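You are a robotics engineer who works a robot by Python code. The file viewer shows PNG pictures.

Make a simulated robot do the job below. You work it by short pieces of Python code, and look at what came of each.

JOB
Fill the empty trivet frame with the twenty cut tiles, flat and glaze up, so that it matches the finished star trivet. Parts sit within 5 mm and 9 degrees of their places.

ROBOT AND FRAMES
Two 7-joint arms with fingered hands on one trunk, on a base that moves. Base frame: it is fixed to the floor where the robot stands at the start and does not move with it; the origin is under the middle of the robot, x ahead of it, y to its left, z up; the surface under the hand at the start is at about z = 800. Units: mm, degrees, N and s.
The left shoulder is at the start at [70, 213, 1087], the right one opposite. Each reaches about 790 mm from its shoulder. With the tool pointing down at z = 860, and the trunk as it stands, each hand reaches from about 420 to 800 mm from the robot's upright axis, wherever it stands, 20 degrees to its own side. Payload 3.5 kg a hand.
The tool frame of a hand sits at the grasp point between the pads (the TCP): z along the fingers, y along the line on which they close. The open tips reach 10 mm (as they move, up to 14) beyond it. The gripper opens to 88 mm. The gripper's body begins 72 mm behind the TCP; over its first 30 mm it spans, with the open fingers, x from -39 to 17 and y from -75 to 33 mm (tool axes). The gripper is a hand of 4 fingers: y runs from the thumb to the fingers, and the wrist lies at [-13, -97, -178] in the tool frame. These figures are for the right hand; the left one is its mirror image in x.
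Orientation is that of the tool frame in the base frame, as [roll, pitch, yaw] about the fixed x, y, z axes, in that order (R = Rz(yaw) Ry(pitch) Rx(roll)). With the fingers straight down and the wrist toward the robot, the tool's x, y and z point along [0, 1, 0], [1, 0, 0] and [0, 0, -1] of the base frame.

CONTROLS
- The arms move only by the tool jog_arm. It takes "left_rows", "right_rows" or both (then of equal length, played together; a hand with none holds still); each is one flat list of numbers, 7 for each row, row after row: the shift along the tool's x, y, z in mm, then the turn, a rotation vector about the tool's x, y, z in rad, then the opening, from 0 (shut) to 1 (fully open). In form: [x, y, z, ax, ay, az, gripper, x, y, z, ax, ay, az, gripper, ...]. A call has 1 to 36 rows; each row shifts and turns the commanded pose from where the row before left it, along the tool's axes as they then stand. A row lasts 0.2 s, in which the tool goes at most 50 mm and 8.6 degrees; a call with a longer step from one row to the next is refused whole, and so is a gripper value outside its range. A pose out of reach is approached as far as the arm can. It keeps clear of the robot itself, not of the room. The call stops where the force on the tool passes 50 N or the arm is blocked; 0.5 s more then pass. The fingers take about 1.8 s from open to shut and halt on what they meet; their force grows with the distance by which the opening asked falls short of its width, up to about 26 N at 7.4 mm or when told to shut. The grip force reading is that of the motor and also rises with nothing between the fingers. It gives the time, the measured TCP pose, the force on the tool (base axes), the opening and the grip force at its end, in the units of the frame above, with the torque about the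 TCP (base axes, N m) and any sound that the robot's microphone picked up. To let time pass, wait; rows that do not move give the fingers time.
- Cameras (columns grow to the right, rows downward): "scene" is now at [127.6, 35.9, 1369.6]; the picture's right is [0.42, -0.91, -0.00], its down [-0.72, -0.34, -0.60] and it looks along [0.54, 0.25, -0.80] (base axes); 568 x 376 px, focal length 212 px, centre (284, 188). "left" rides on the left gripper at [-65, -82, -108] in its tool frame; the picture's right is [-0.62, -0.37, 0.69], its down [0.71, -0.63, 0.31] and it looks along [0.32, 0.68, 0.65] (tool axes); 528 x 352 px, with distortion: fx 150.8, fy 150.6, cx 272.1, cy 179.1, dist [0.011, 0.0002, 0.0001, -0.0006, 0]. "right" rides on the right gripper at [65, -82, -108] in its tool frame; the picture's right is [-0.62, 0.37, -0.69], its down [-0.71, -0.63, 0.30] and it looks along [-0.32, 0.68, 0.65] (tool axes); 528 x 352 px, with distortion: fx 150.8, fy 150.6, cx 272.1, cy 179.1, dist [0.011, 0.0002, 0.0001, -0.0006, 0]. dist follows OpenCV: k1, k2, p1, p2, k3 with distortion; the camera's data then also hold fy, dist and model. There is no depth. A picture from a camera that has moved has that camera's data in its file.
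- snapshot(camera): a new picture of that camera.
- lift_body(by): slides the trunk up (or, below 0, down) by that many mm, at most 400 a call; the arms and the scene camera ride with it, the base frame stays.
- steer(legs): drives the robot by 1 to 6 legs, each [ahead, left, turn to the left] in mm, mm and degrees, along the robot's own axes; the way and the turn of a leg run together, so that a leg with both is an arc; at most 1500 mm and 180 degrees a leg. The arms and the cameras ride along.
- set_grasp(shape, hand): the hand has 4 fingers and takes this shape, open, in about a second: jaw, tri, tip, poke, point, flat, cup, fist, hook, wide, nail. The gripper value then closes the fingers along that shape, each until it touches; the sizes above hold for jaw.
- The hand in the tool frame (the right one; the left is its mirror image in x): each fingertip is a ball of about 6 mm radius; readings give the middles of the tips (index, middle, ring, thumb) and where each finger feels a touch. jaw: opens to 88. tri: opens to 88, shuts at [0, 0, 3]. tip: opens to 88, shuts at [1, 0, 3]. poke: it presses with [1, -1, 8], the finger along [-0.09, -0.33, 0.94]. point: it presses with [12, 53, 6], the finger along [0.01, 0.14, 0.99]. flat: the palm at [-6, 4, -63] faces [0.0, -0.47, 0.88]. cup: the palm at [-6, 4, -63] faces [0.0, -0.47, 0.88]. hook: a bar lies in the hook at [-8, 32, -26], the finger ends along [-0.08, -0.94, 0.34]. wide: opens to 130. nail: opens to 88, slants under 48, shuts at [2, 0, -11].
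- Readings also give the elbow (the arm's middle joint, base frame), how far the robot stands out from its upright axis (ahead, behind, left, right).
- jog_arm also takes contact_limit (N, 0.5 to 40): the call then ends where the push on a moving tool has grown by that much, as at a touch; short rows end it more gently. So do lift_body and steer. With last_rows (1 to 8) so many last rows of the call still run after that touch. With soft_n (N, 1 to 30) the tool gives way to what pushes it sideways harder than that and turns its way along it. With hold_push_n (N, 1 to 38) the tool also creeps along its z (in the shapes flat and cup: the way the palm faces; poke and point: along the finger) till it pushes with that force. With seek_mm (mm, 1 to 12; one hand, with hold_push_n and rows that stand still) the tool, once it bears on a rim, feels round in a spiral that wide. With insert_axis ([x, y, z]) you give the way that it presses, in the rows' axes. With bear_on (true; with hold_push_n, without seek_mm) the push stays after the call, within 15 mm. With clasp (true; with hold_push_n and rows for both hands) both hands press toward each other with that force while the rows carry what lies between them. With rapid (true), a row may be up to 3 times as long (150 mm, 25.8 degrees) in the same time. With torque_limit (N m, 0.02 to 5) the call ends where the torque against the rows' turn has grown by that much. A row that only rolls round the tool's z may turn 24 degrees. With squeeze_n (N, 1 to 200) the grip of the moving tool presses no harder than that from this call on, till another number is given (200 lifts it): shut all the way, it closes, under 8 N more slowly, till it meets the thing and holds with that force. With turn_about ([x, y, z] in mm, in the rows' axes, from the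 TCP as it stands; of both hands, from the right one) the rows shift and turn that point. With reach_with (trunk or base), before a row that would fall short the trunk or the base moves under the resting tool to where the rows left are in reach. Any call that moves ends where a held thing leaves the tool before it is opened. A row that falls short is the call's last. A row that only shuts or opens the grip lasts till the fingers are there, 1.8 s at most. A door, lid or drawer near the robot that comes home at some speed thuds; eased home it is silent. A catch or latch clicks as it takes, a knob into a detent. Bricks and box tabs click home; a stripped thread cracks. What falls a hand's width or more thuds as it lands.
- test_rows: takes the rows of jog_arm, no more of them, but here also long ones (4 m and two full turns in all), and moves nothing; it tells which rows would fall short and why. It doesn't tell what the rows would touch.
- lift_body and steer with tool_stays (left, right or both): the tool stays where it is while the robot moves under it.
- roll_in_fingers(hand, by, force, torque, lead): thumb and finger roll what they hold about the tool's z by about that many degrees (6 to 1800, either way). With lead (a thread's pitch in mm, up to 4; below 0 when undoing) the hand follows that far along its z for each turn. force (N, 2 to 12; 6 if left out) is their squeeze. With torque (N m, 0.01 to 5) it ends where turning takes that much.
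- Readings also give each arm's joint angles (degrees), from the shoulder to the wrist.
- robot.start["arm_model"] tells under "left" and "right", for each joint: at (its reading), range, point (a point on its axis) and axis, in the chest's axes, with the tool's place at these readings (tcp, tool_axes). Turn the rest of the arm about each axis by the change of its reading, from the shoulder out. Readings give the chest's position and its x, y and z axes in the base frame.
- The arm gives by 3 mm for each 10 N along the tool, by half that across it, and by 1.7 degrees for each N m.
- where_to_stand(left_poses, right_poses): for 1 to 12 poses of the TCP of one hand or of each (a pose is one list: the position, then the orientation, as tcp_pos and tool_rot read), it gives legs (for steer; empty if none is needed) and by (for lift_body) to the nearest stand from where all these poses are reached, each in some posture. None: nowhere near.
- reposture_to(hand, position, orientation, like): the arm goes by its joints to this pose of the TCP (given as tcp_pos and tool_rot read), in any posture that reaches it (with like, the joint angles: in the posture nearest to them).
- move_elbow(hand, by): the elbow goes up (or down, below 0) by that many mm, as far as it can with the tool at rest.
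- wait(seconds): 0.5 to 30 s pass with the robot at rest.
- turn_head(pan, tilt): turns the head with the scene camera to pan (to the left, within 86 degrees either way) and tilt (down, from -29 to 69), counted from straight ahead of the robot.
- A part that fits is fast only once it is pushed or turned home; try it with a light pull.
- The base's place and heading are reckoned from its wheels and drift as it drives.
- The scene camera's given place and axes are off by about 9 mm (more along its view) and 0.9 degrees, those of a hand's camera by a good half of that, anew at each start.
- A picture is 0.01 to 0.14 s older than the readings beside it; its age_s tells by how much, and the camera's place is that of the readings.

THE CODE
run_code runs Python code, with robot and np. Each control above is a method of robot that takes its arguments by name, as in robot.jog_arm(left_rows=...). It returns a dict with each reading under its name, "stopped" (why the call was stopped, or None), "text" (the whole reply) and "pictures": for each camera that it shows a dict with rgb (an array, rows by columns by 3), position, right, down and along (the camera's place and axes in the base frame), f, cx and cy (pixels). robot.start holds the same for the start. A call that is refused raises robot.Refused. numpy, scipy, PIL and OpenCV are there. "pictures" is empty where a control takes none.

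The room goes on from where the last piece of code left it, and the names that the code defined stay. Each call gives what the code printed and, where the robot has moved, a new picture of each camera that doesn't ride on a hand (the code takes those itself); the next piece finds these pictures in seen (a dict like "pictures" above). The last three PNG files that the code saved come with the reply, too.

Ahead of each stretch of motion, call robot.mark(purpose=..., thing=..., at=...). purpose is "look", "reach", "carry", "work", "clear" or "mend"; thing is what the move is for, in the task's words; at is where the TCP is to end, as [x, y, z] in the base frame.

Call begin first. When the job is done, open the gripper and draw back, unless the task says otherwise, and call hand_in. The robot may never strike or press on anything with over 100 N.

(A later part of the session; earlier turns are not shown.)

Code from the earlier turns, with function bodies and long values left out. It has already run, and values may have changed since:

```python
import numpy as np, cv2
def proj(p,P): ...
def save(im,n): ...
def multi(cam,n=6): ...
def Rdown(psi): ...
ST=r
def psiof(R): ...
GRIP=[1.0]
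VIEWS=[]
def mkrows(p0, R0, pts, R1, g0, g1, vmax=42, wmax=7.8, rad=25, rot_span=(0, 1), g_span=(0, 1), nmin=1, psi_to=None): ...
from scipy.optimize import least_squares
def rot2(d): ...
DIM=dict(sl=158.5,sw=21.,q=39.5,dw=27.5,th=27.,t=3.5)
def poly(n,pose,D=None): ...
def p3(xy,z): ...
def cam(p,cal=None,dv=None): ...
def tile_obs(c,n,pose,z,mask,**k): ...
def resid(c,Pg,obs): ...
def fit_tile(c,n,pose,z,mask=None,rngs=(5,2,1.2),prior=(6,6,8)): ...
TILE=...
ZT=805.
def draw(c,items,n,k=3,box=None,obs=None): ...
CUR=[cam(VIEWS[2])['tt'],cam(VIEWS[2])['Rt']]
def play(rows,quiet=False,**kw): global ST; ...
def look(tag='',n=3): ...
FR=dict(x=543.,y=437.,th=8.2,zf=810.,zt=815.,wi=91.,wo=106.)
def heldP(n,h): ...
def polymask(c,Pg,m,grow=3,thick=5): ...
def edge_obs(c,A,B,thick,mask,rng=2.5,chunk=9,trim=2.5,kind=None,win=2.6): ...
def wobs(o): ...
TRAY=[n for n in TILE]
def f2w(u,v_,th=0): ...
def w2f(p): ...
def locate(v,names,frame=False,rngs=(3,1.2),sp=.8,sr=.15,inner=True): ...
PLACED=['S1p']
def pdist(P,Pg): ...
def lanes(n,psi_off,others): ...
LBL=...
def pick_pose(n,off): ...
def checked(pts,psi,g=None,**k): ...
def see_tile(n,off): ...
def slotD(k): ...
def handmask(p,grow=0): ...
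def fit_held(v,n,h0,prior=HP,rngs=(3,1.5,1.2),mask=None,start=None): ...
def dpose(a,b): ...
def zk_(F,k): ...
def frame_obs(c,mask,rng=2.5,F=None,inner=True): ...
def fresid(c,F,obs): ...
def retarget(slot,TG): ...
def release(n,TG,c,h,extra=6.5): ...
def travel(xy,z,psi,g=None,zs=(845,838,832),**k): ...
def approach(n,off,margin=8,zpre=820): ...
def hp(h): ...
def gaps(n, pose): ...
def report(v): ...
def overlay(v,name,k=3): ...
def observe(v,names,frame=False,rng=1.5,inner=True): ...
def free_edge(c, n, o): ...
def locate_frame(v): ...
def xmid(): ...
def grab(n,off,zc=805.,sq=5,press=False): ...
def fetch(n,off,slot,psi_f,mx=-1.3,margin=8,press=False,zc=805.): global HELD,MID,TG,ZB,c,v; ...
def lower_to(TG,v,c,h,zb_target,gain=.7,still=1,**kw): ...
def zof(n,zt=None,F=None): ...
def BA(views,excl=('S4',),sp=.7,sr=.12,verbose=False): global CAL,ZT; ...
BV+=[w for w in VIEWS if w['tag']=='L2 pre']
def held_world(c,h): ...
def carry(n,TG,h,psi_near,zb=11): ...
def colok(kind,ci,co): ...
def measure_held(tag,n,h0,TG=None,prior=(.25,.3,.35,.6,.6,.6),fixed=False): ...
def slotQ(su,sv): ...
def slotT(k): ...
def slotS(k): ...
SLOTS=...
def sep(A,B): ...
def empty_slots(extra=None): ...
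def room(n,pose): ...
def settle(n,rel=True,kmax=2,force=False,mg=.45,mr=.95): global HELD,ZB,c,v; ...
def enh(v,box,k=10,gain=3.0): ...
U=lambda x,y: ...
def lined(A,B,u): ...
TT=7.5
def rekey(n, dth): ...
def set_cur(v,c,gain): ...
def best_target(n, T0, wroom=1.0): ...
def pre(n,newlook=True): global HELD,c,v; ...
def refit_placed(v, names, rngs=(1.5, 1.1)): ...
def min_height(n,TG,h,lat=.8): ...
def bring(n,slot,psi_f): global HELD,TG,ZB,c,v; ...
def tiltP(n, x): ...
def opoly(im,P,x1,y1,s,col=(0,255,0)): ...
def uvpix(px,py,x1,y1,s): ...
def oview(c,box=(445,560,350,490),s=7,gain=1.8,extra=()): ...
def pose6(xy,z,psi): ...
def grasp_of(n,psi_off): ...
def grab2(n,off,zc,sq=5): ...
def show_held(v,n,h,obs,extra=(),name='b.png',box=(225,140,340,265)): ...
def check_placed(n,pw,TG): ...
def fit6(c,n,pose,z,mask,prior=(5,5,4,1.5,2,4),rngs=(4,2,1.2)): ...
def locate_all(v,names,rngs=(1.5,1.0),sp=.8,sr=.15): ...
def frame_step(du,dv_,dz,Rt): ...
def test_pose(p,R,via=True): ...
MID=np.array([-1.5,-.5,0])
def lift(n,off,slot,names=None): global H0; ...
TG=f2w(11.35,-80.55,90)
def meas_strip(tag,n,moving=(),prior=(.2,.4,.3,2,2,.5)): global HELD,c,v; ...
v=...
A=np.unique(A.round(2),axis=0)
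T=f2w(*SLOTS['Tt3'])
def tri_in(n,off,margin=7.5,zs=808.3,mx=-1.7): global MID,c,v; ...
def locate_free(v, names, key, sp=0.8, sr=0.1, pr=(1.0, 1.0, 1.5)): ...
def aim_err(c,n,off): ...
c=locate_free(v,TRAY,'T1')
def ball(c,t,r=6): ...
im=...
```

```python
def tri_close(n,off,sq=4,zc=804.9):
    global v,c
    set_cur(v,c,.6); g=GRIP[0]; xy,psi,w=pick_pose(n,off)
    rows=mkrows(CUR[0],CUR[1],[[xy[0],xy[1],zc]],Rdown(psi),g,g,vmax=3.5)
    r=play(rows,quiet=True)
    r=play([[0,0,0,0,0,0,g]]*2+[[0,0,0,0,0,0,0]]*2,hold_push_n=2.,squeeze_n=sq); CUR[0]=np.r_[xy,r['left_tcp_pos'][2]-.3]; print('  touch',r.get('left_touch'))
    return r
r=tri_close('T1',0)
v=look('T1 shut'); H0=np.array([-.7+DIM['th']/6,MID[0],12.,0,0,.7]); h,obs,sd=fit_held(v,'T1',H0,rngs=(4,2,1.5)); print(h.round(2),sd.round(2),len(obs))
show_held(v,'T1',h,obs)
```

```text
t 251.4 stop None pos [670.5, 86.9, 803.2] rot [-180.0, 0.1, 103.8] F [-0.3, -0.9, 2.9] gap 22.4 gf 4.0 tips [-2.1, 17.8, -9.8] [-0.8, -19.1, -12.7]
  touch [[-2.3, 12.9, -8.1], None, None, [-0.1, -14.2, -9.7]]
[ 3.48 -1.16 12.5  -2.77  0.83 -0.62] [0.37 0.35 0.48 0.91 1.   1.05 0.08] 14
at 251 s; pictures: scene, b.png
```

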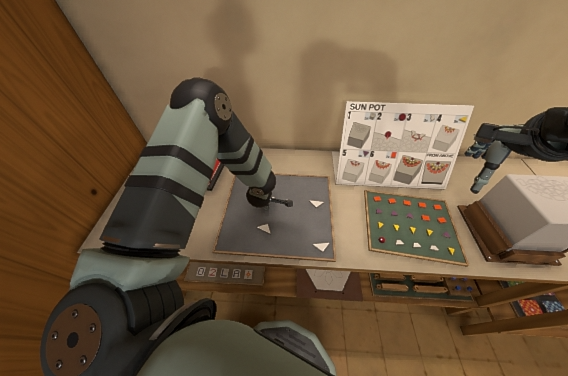

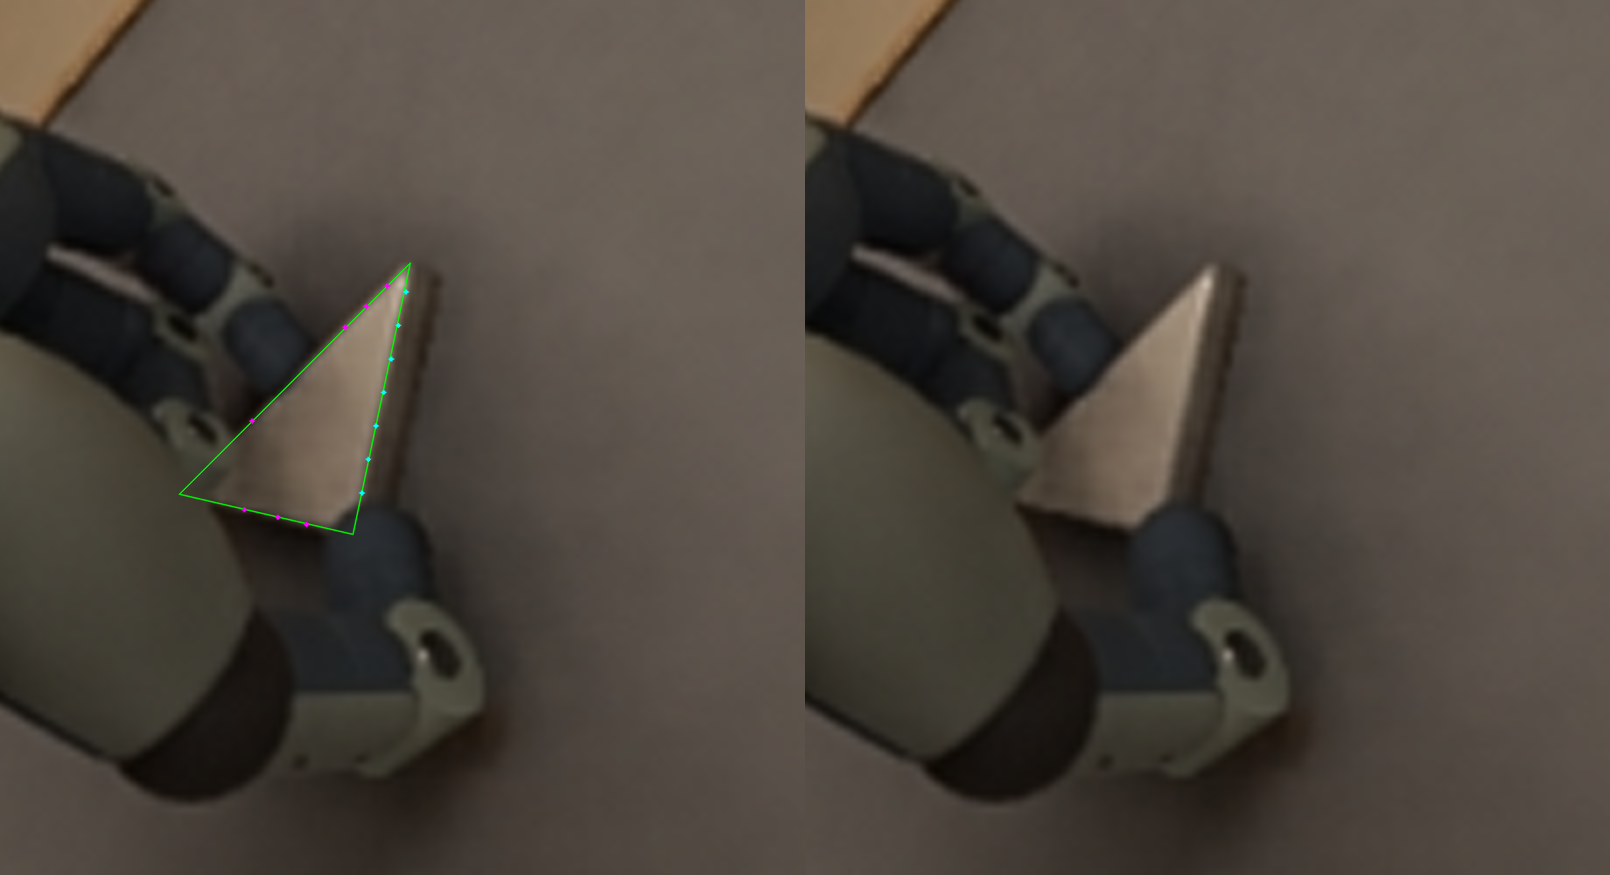

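```python
v,c,HELD=lift('T1',0,f2w(*SLOTS['Tt1']))
```

```text
t 252.2 stop None pos [669.1, 87.6, 819.0] rot [-180.0, 0.1, 103.8] F [-0.2, -0.3, -0.3] gap 22.2 gf 2.8 tips [-2.1, 17.8, -9.8] [-1.4, -18.3, -11.4]
  touch [[-1.1, 13.0, -10.0], None, None, [-0.2, -13.9, -10.7]]
 held [ 3.83 -1.02 11.73 -2.8   0.29 -0.52] sd [0.36 0.37 0.56 1.37 1.15 1.43 0.09] 11
at 252 s; pictures: scene, a.png
```

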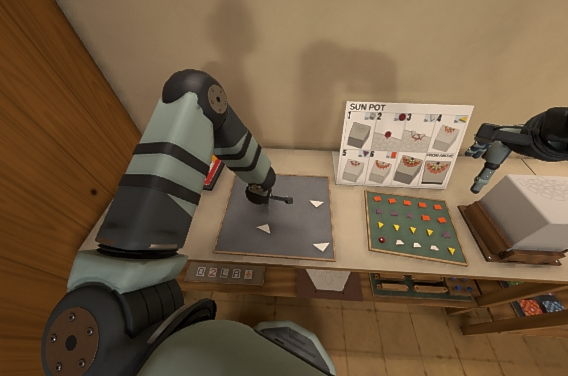

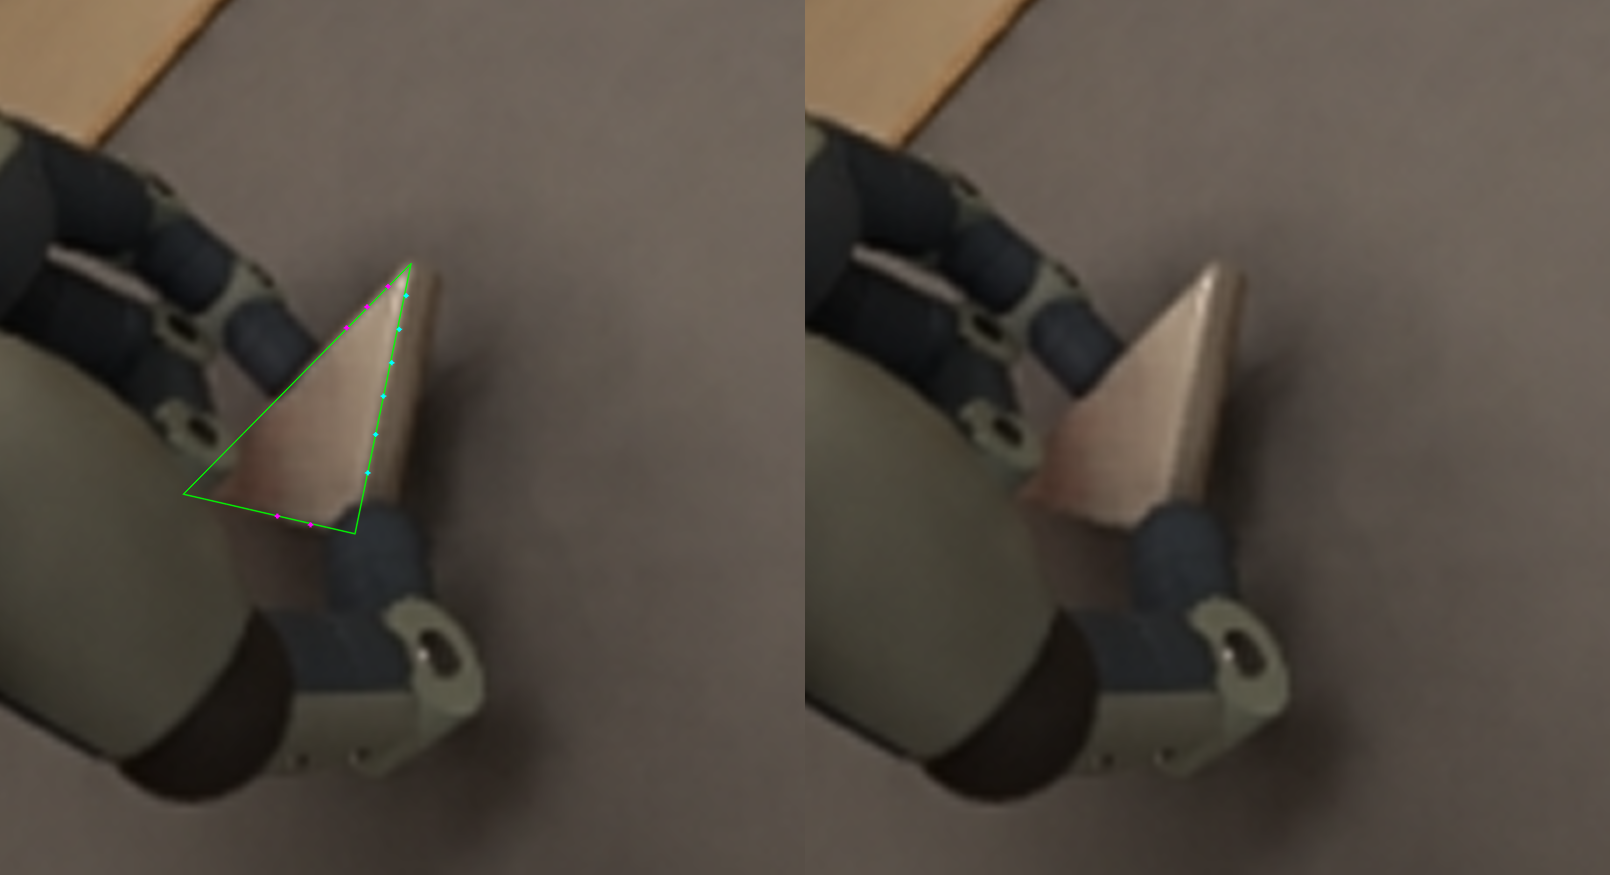

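```python
HELD=(HELD+h)/2; print(HELD.round(2))
bring('T1',np.array([-.3,58.56,90]),90)
```

```text
[ 3.66 -1.09 12.12 -2.78  0.56 -0.57]
 release height (8.3, 'index S3p') psi 99.86225953997155
t 255.7 stop None pos [531.0, 495.3, 819.0] rot [179.7, -0.1, -170.2] F [1.3, -1.0, -0.1] gap 22.1 gf 2.6 tips [-2.1, 17.8, -9.8] [-1.4, -18.3, -11.4]
  rows 15 ztr 845 bow 0 q [131.6, 52.6, -22.3, 97.5, 42.8, 5.5, 53.7] elbow [444.5, 332.7, 1258.1]
  touch [[-0.2, 13.3, -10.7], None, None, [0.8, -13.7, -11.1]]
 lifted [ 3.66 -1.09 12.12 -2.78  0.56 -0.57] 
 loose  [ 3.83 -0.89 12.14 -2.83  0.41 -0.7 ] [0.41 0.4  0.54 0.93 1.   1.24 0.17] 12 
 tight  [ 3.63 -1.04 12.33 -2.73  0.51 -0.72] 0.17
 loc T1 pre dv [-0.1   0.15  0.29 -0.05 -0.05 -0.04] sd [0.04 0.08 0.06] rms 0.7 n 119 | tcp [529.64 495.54 819.66] psi 99.76 vs cmd [ 1.61  0.66 -1.5 ]
 in frame [ 1.29 59.03 89.9 ] bottom over floor 11.94 off target [ 1.59  0.47 -0.1 ]
at 256 s; pictures: scene, b.png
```

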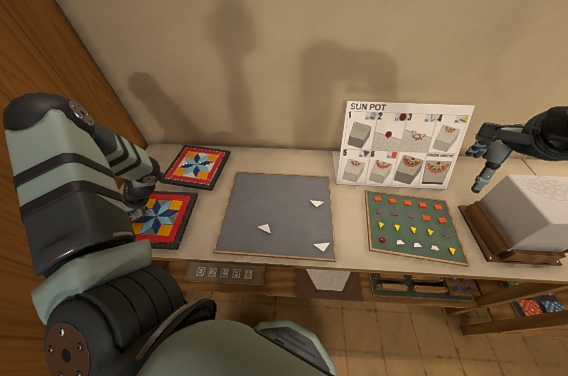

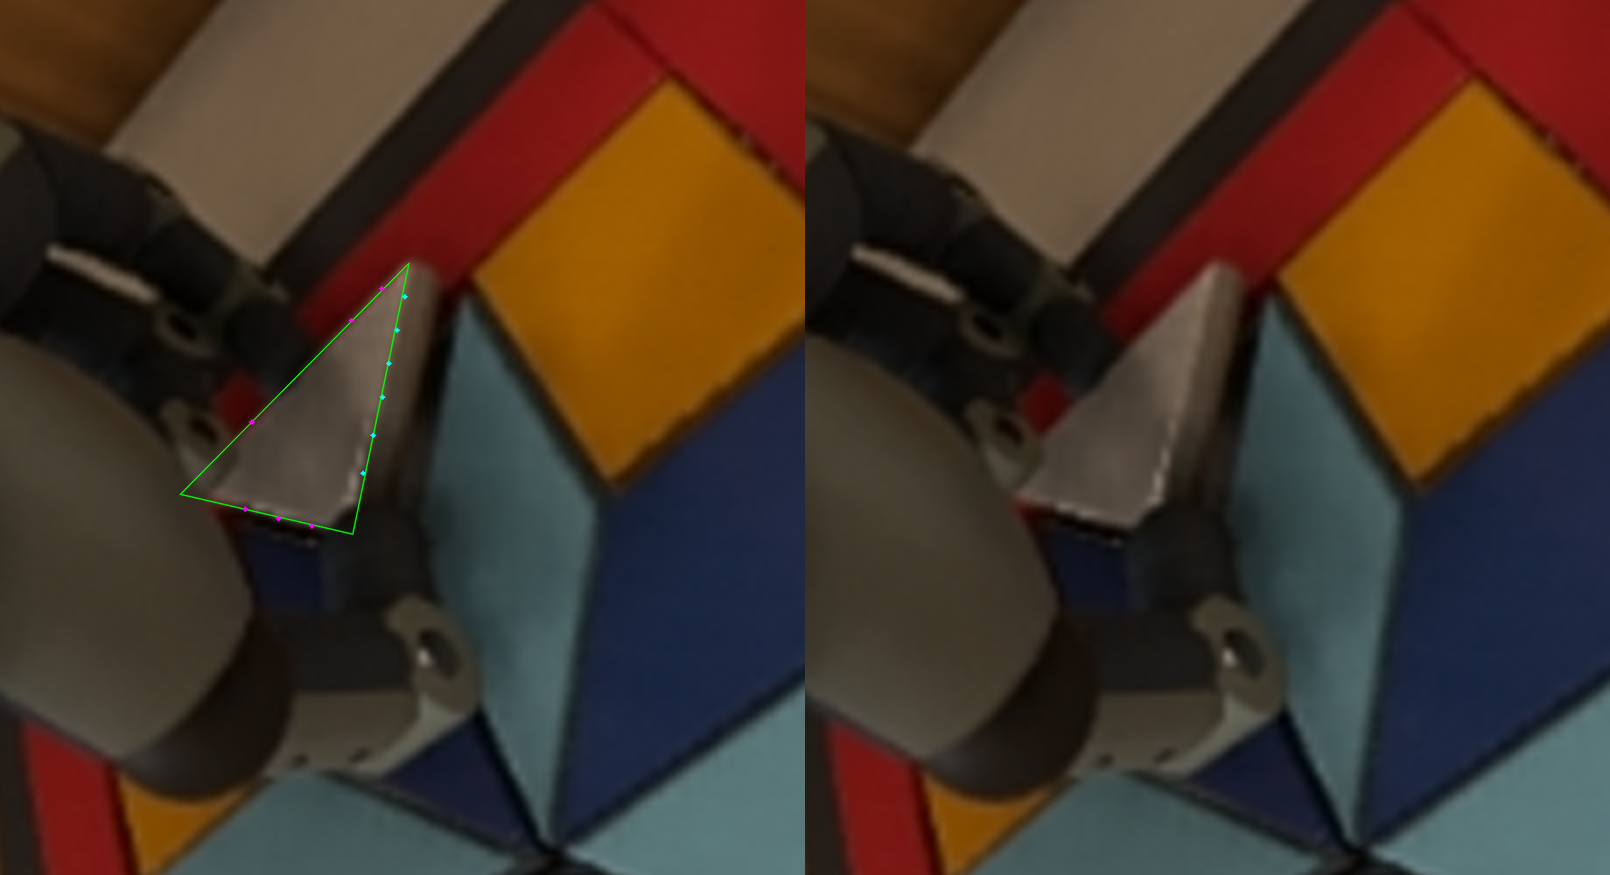

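```python
TG=best_target('T1',TG); print(w2f(TG))
ok=settle('T1',mg=.95,kmax=3); print(ok)
```

```text
target shift [-0.06 -0.07  0.06] gaps {'L4p': 1.8, 'B3p': 1.9, 'Q2p': 4.2, 'Q4p': 2.3, 'S3p': 1.7} room {}
[-0.36123935 58.48576741 90.05992262]
 release height 8.4 index S3p
t 256.2 stop None pos [527.3, 496.0, 816.2] rot [-179.9, 0.1, -170.2] F [-0.2, -0.5, 0.2] gap 22.1 gf 3.3 tips [-2.1, 17.8, -9.8] [-1.4, -18.3, -11.4]
 loc T1 low dv [-0.6  -1.32 -0.16 -0.04 -0.13  0.  ] sd [0.04 0.07 0.06] rms 0.72 n 118 | tcp [527.41 494.51 817.4 ] psi 99.73 vs cmd [-0.67 -0.28  0.69]
 held [ 3.7  -0.95 12.27 -2.79  0.45 -0.76] chg [-0.09  0.05  0.1  -0.05]  rms 0.16 12 in frame [-1.06 58.33 89.86] bottom over floor 9.69 ('off target', array([-0.7 , -0.16, -0.2 ]))
  gaps {'L4p': 2.0, 'B3p': 1.2, 'Q2p': 4.9, 'Q4p': 1.6, 'S3p': 1.8} room {}
t 257.4 stop None pos [527.2, 495.8, 816.3] rot [-179.9, 0.1, -170.2] F [-0.7, -1.0, -0.4] gap 32.3 gf 0.0 tips [-1.9, 22.3, -9.8] [-1.6, -22.7, -11.9]
 loc T1 released dv [-0.78 -1.29 -0.32 -0.06 -0.12 -0.01] sd [0.04 0.07 0.06] rms 0.73 n 119 | tcp [527.23 494.31 817.32] psi 99.73 vs cmd [-0.18 -0.2  -0.08]
 placed T1p [-1.06 58.68 89.47] off target [-0.69  0.2  -0.59] vs held [ 0.01  0.36 -0.38] sd [0.5  0.35 0.97 0.69] 3
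  gaps {'L4p': 2.1, 'B3p': 1.4, 'Q2p': 4.8, 'Q4p': 1.7, 'S3p': 1.2} room {}
True
at 257 s; pictures: scene, b.png, c.png
```

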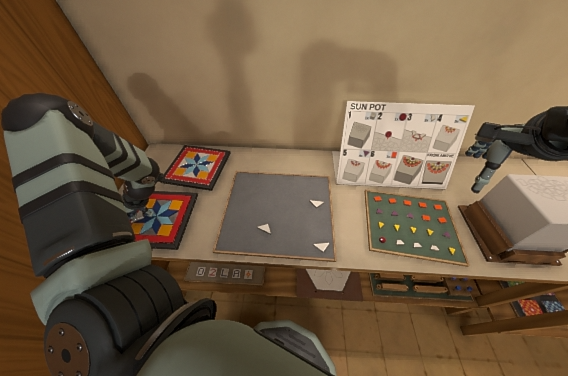

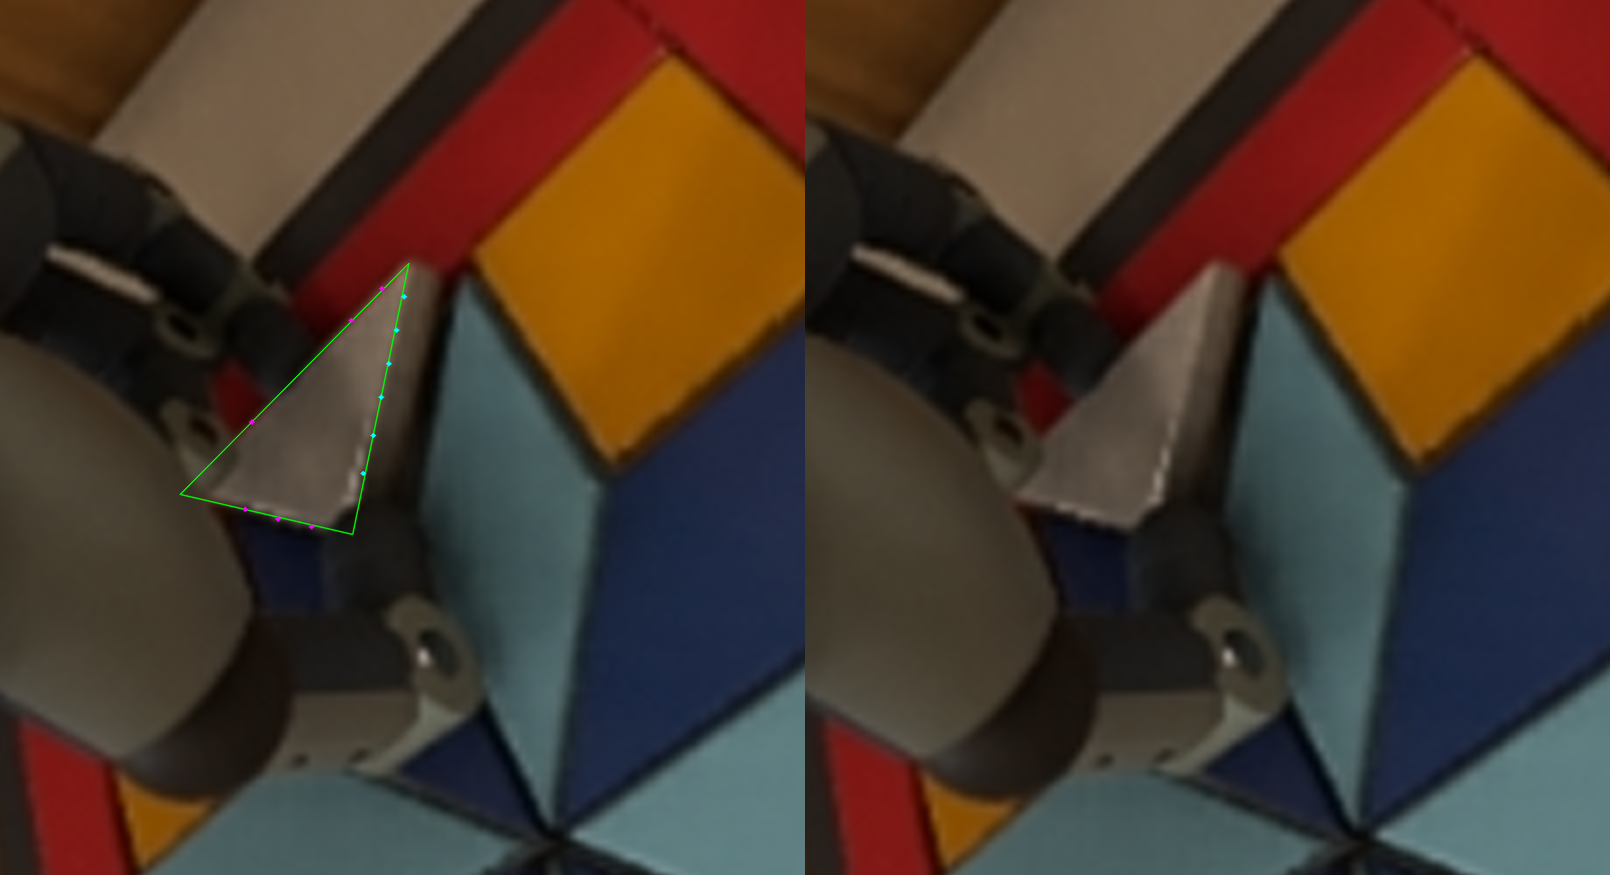

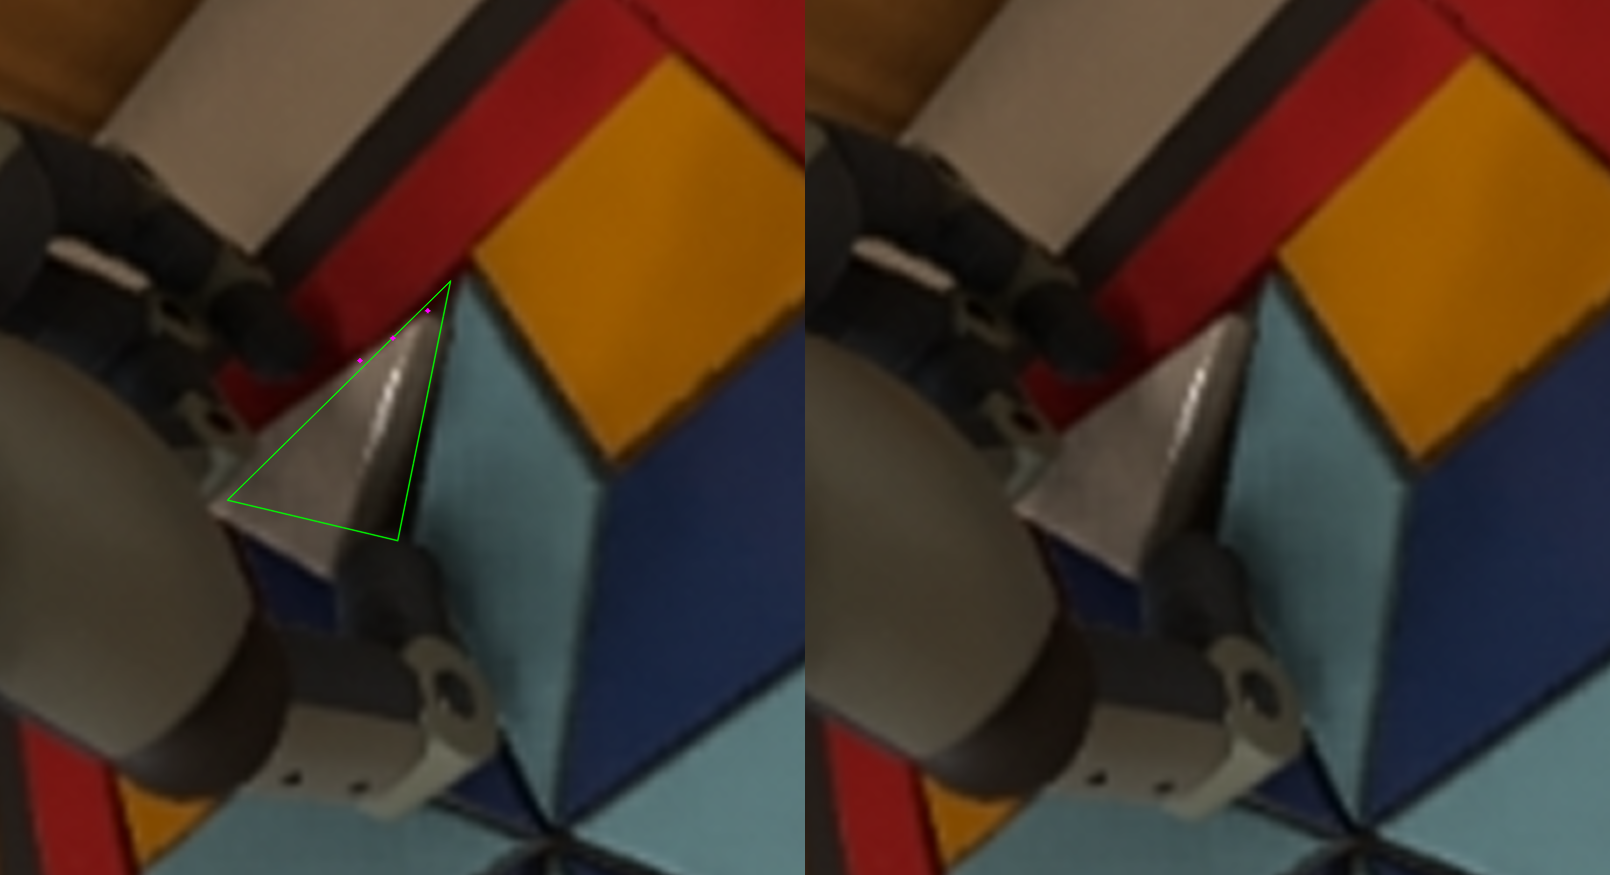

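```python
PLACED.remove('T1p'); BV.pop()
vv=look('T1 tilted',n=8); vv['dv']=v['dv']; cc=cam(vv)
def pnp_tri(c,pts,x0,k=7,o=(225,140),pr=(5,5,10,3,15,15)):
    uv=np.array([(np.array(p)+.5)/k-.5+o for p in pts.values()]); idx=list(pts)
    s=least_squares(lambda y:np.r_[(proj(c,tiltP('T',y)[idx])-uv).ravel()/.4,(y-x0)/pr],x0); return s.x
x=pnp_tri(cc,{0:(432,308),1:(200,507),2:(333,584)},np.array([-3,57,90,11,0,10.])); print(x.round(2))
def fit_tilt(c,x,hm,kind='T',pr=(2,2,4,1.5,6,6),rngs=(2,1.5,1.2)):
    x0=x.copy()
    for rg in rngs:
        Pg=tiltP(kind,x); obs=[]
        for i in range(len(Pg)):
            for o in edge_obs(c,Pg[i],Pg[(i+1)%len(Pg)],DIM['t'],hm,rng=rg,kind=kind,chunk=5): o.update(e=i); obs.append(o)
        if len(obs)<3: break
        w=np.array([wobs(o) for o in obs])
        x=least_squares(lambda y:np.r_[resid(c,tiltP(kind,y),obs)*w,(y-x0)/pr],x,loss='soft_l1').x
    return x,obs
x,obs=fit_tilt(cc,x,handmask(vv)); print(x.round(2),len(obs))
def corners_f(x,kind='T'):
    P=tiltP(kind,x); nrm=np.cross(P[1]-P[0],P[2]-P[0]); nrm/=np.linalg.norm(nrm); nrm*=np.sign(nrm[2])
    for nm,Q in (('top',P),('bottom',P-TT*nrm)): print(nm,[np.r_[w2f(np.r_[q[:2],0])[:2],q[2]-FR['zf']].round(1).tolist() for q in Q])
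corners_f(x)
a=draw(cc,[tiltP('T',x)]+[p3(poly(k,TILE[k]),zof(k)) for k in ('B3p','L4p','S3p')],None,12,(240,165,310,240),obs); b=draw(cc,[],None,12,(240,165,310,240))
save((255*(np.clip(np.hstack([a,b])*1.8,0,255)/255.)**.75).astype(np.uint8),'a.png')
for k in ('B3p','L4p','S3p'): print(k,[w2f(np.r_[q,0])[:2].round(1).tolist() for q in poly(k,TILE[k])])
```

```text
[-2.76 52.85 81.96 16.71 -8.25 -2.38]
[-3.33 54.17 80.29 17.91 -3.48  1.72] 13
top [[24.2, 58.4, 16.8], [-27.9, 67.3, 17.9], [-6.3, 36.8, 19.1]]
bottom [[24.0, 57.9, 9.3], [-28.2, 66.8, 10.4], [-6.5, 36.4, 11.6]]
B3p [[-0.7, 38.6], [-27.6, 65.2], [-27.4, 27.3], [-0.5, 0.7]]
L4p [[27.6, 28.3], [27.4, 66.2], [0.8, 39.2], [1.0, 1.3]]
S3p [[69.1, 89.6], [-87.9, 89.4], [-87.9, 68.9], [69.1, 69.1]]
at 257 s; pictures: a.png
```

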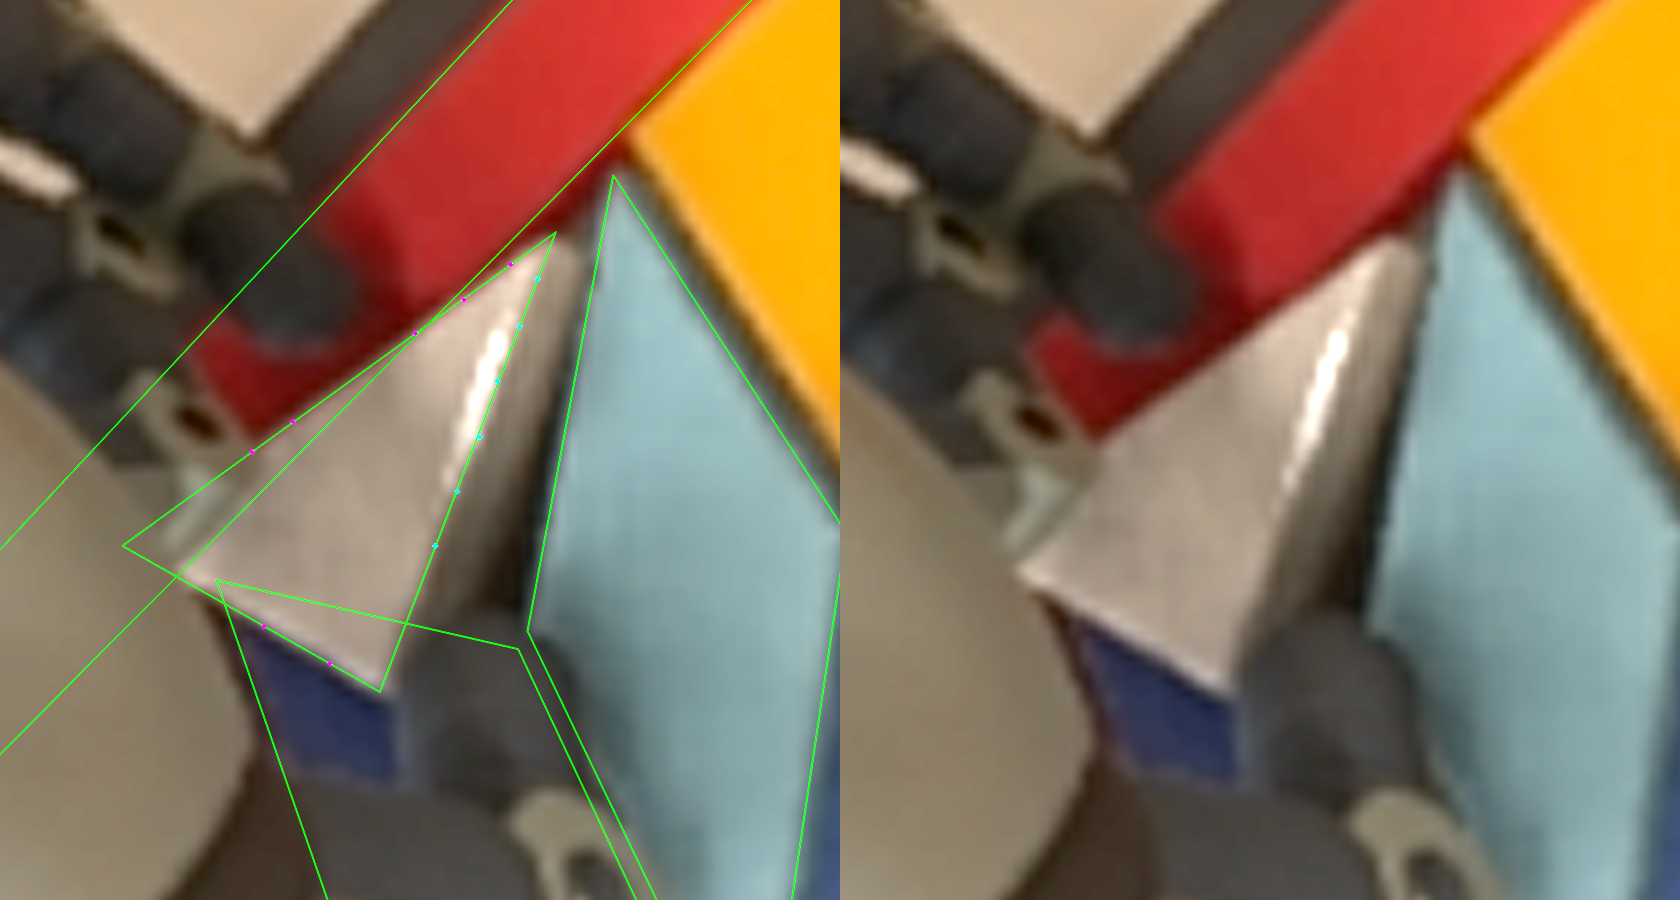

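```python
for nm,x0,pr in (('flat on top',np.array([-5.1,56.4,80.3,15,0,0.]),(3,3,5,.05,.05,.05)),('z fixed, tilt free',np.array([-5.1,56.4,80.3,14.5,0,0.]),(3,3,5,.5,8,8)),('tip sunk',np.array([-6,58,83,12,-8,12.]),(3,3,6,.3,1,1))):
    xx,obs=fit_tilt(cc,x0,handmask(vv),pr=pr,rngs=(3,2,1.2)); print(nm,xx.round(2),len(obs),np.std(resid(cc,tiltP('T',xx),obs)).round(2)); corners_f(xx)
xa,obs=fit_tilt(cc,np.array([-5.1,56.4,80.3,15,0,0.]),handmask(vv),pr=(3,3,5,.05,.05,.05),rngs=(3,2,1.2))
P=tiltP('T',xa)
a=draw(cc,[P,P-[0,0,7.5]],None,12,(240,165,310,240),obs)
sc=multi('scene',8); b=cv2.resize(sc['rgb'][185:245,115:171],(840,900),interpolation=cv2.INTER_CUBIC)
save((255*(np.clip(np.hstack([a*1.8,b]),0,255)/255.)**.75).astype(np.uint8),'a.png')
```

```text
flat on top [-5.82 56.34 79.28 15.    0.    0.  ] 13 0.18
top [[21.8, 60.1, 15.0], [-30.2, 69.9, 15.0], [-9.1, 39.0, 15.0]]
bottom [[21.8, 60.1, 7.5], [-30.2, 69.9, 7.5], [-9.1, 39.0, 7.5]]
z fixed, tilt free [-6.02 56.52 80.07 14.81  0.97  1.24] 13 0.17
top [[21.6, 60.6, 14.3], [-30.6, 69.8, 15.6], [-9.1, 39.1, 14.6]]
bottom [[21.4, 60.8, 6.8], [-30.7, 69.9, 8.1], [-9.2, 39.3, 7.1]]
tip sunk [-7.85 59.33 88.15 12.2  -3.13 11.89] 12 0.25
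top [[18.2, 67.3, 6.3], [-33.6, 69.0, 17.1], [-8.2, 41.7, 13.3]]
bottom [[16.7, 66.9, -1.1], [-35.1, 68.6, 9.7], [-9.8, 41.3, 5.9]]
at 257 s; pictures: a.png
```

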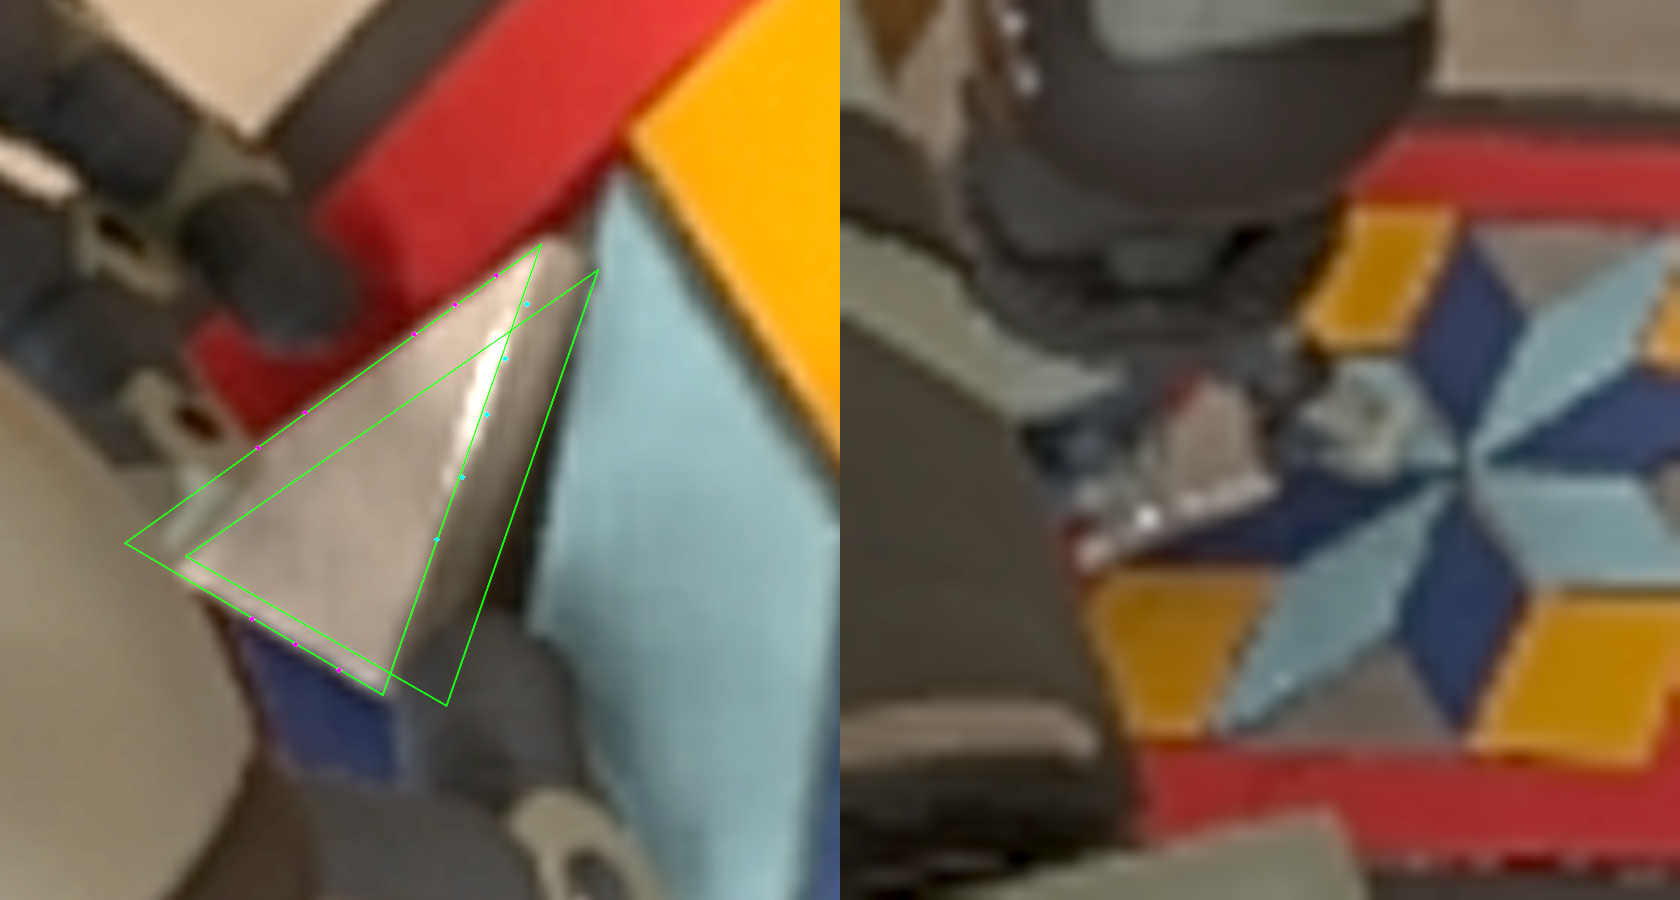

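```python
c=cc; CUR[:]=[c['tt'],c['Rt']]; g=GRIP[0]
THB=np.array([-1.6,-23.0,-11.3])
def thumb_f(c): P=c['tt']+c['Rt']@THB; return np.r_[w2f(np.r_[P[:2],0])[:2],P[2]-FR['zf']]
def tcp_for_thumb(u,v_,z,R): return np.r_[f2w(u,v_,0)[:2],FR['zf']+z]-R@THB
print(thumb_f(c)); R=Rdown(psiof(c['Rt']))
pts=[tcp_for_thumb(*p,R) for p in ((-6,29,16.3),(-18,30.5,16.3),(-22,39.5,16.))]
robot.mark(purpose='mend',thing=LBL['T'],at=[float(a) for a in pts[-1]])
rows=mkrows(CUR[0],CUR[1],pts,R,g,g,vmax=8,rad=4)
r=play(np.r_[rows,[[0,0,0,0,0,0,g]]]); print(r.get('left_touch'))
v=look('T1 mend',n=6); v['mask']=polymask(cam(v),tiltP('T',xa),handmask(v),grow=7,thick=7); c=locate_frame(v); print(thumb_f(c))
xs=np.array([-7.85,59.33,88.15,12.2,-3.13,11.89])
a=draw(c,[tiltP('T',xa)],None,11,(250,165,335,255)); b=draw(c,[tiltP('T',xs)],None,11,(250,165,335,255))
save((255*(np.clip(np.hstack([a,b])*1.8,0,255)/255.)**.75).astype(np.uint8),'a.png')
```

```text
[ 0.65240633 31.46521968 16.23620696]
t 258.7 stop None pos [505.1, 499.9, 816.6] rot [-179.9, 0.1, -170.2] F [-0.3, 0.0, 0.5] gap 32.4 gf 0.1 tips [-1.9, 22.3, -9.8] [-1.6, -22.7, -11.9]
[[-4.3, 20.2, -3.9], None, None, None]
 loc T1 mend dv [ 0.01 -1.4  -0.5  -0.07 -0.06  0.02] sd [0.05 0.08 0.07] rms 0.79 n 118 | tcp [503.53 498.97 816.32] psi 99.66 vs cmd [-0.22 -0.56 -0.84]
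[-22.33328968  39.03175501  15.28726304]
at 259 s; pictures: scene, a.png
```

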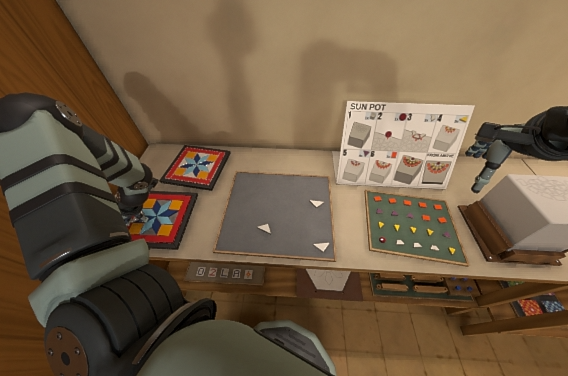

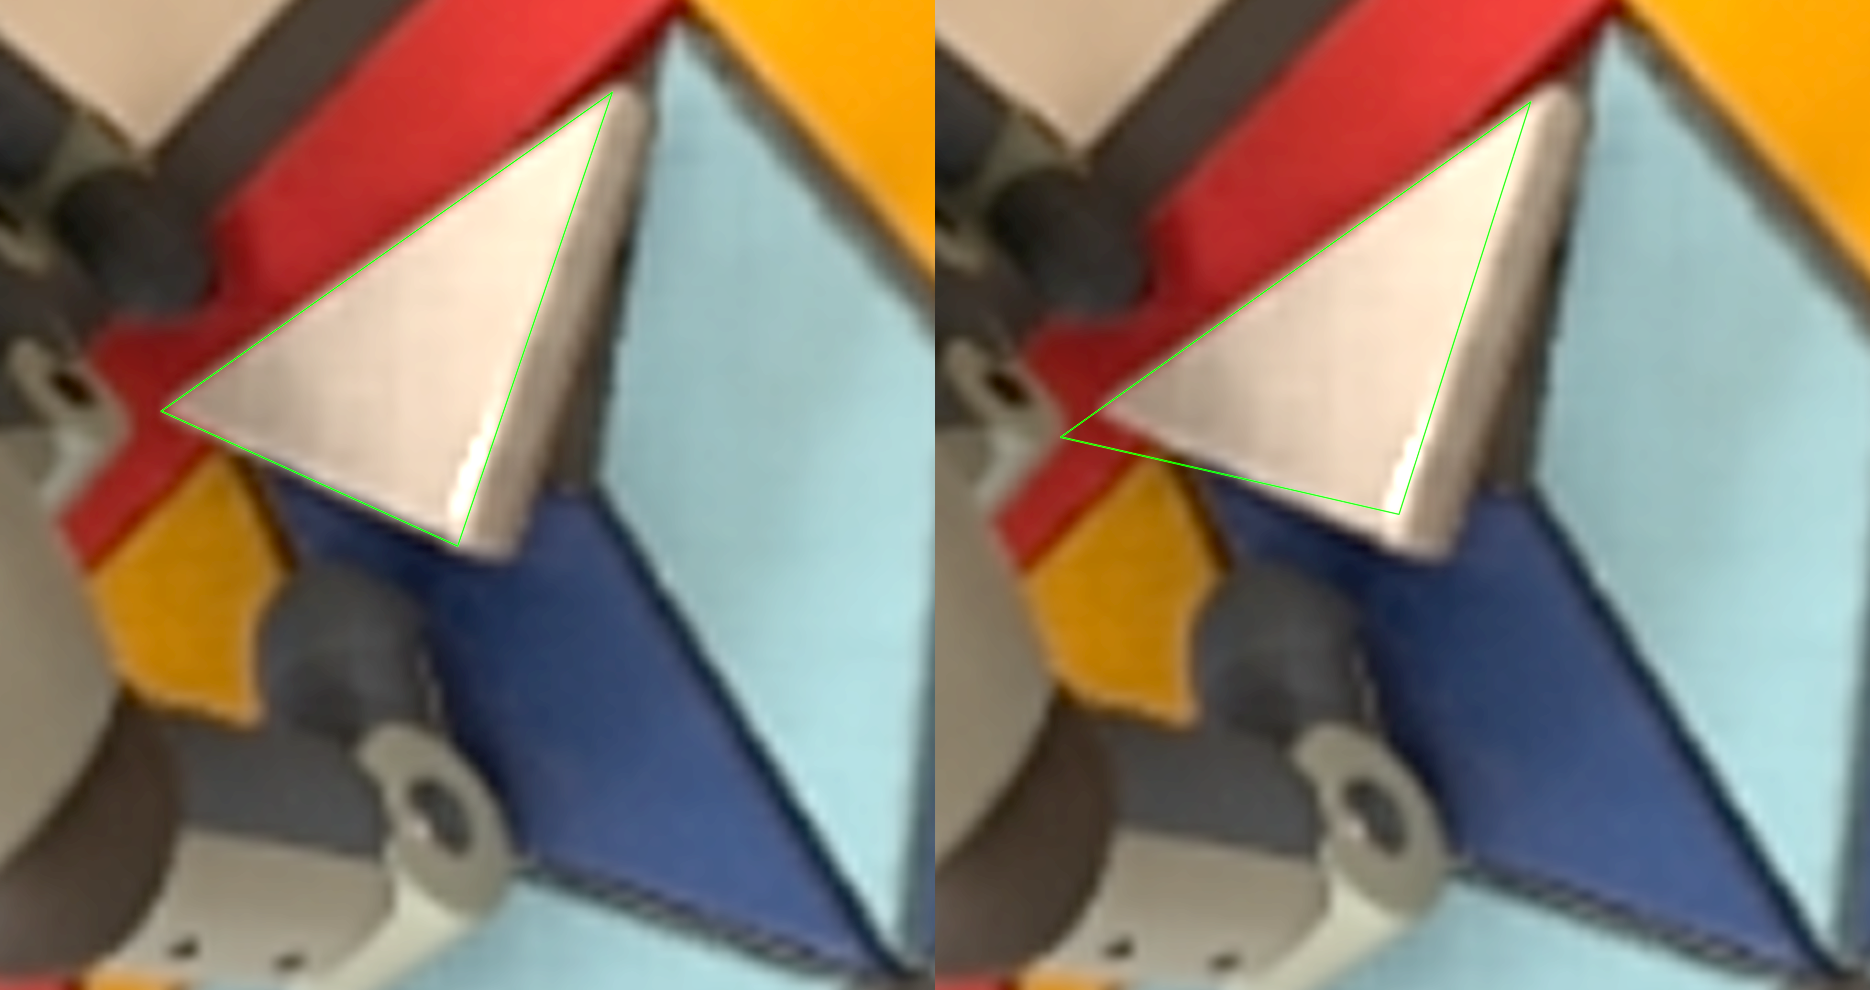

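```python
def fit_multi(cs,x,kind='T',pr=(3,3,5,2,8,8),rngs=(2.5,1.5,1.2)):
    x0=x.copy()
    for rg in rngs:
        Pg=tiltP(kind,x); O=[]
        for c_,hm in cs:
            obs=[]
            for i in range(len(Pg)):
                for o in edge_obs(c_,Pg[i],Pg[(i+1)%len(Pg)],DIM['t'],hm,rng=rg,kind=kind,chunk=5): o.update(e=i); obs.append(o)
            O.append(obs)
        s=least_squares(lambda y:np.concatenate([resid(c_,tiltP(kind,y),o)*np.array([wobs(a) for a in o]) for (c_,_),o in zip(cs,O) if o]+[(y-x0)/pr]),x,loss='soft_l1'); x=s.x
    return x,O,np.sqrt(np.diag(np.linalg.inv(s.jac.T@s.jac)))
x,O,sd=fit_multi([(cc,handmask(vv)),(c,handmask(v))],xa); print(x.round(2),sd.round(2),[len(o) for o in O]); corners_f(x)
v['mask']=polymask(cam(v),tiltP('T',x),handmask(v),grow=2,thick=7)
for k in ('B3p','L4p','S3p','Q4p','L3p','B4p','S2p','Q1p','L2p'):
    pose,o,sd=fit_tile(c,k,TILE[k],zof(k),v['mask'],rngs=(1.5,1.1),prior=(1,1,1.5)); print(k,w2f(pose).round(2),dpose(pose,TILE[k]).round(2),len(o),sorted({a['e'] for a in o}))
save(oview(c,box=(440,580,370,545),s=5.5,gain=2.2),'a.png')
```

```text
[-5.26 55.81 79.7  15.83  0.07  0.96] [0.38 0.39 0.5  0.56 1.06 0.84] [13, 22]
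top [[22.4, 59.8, 15.4], [-29.7, 69.2, 16.3], [-8.4, 38.5, 15.9]]
bottom [[22.2, 59.8, 7.9], [-29.9, 69.2, 8.8], [-8.5, 38.5, 8.4]]
B3p [-14.17  33.76  23.55] [-0.09  0.81  0.8 ] 4 [1, 2]
L4p [ 13.86  34.69 -21.23] [-0.33  0.94  0.92] 10 [0, 2, 3]
S3p [-10.11  79.4   90.1 ] [-0.72  0.16  0.06] 11 [0, 2, 3]
Q4p [-47.88  48.34  -0.3 ] [ 0.28  0.68 -0.92] 3 [1, 2, 3]
L3p [-35.04  13.93  66.95] [ 0.39  0.15 -0.38] 9 [0, 1, 3]
B4p [-35.98 -14.53 113.26] [0.52 0.49 0.44] 21 [0, 1, 2, 3]
S2p [-79.74 -10.87   0.28] [-0.04 -0.   -0.07] 19 [0, 2]
Q1p [-49.49 -48.96   0.22] [-0.49  0.24  0.42] 5 [0, 1]
L2p [-14.   -34.05 -22.43] [-0.06  0.02 -0.24] 11 [0, 1, 2, 3]
at 259 s; pictures: a.png
```

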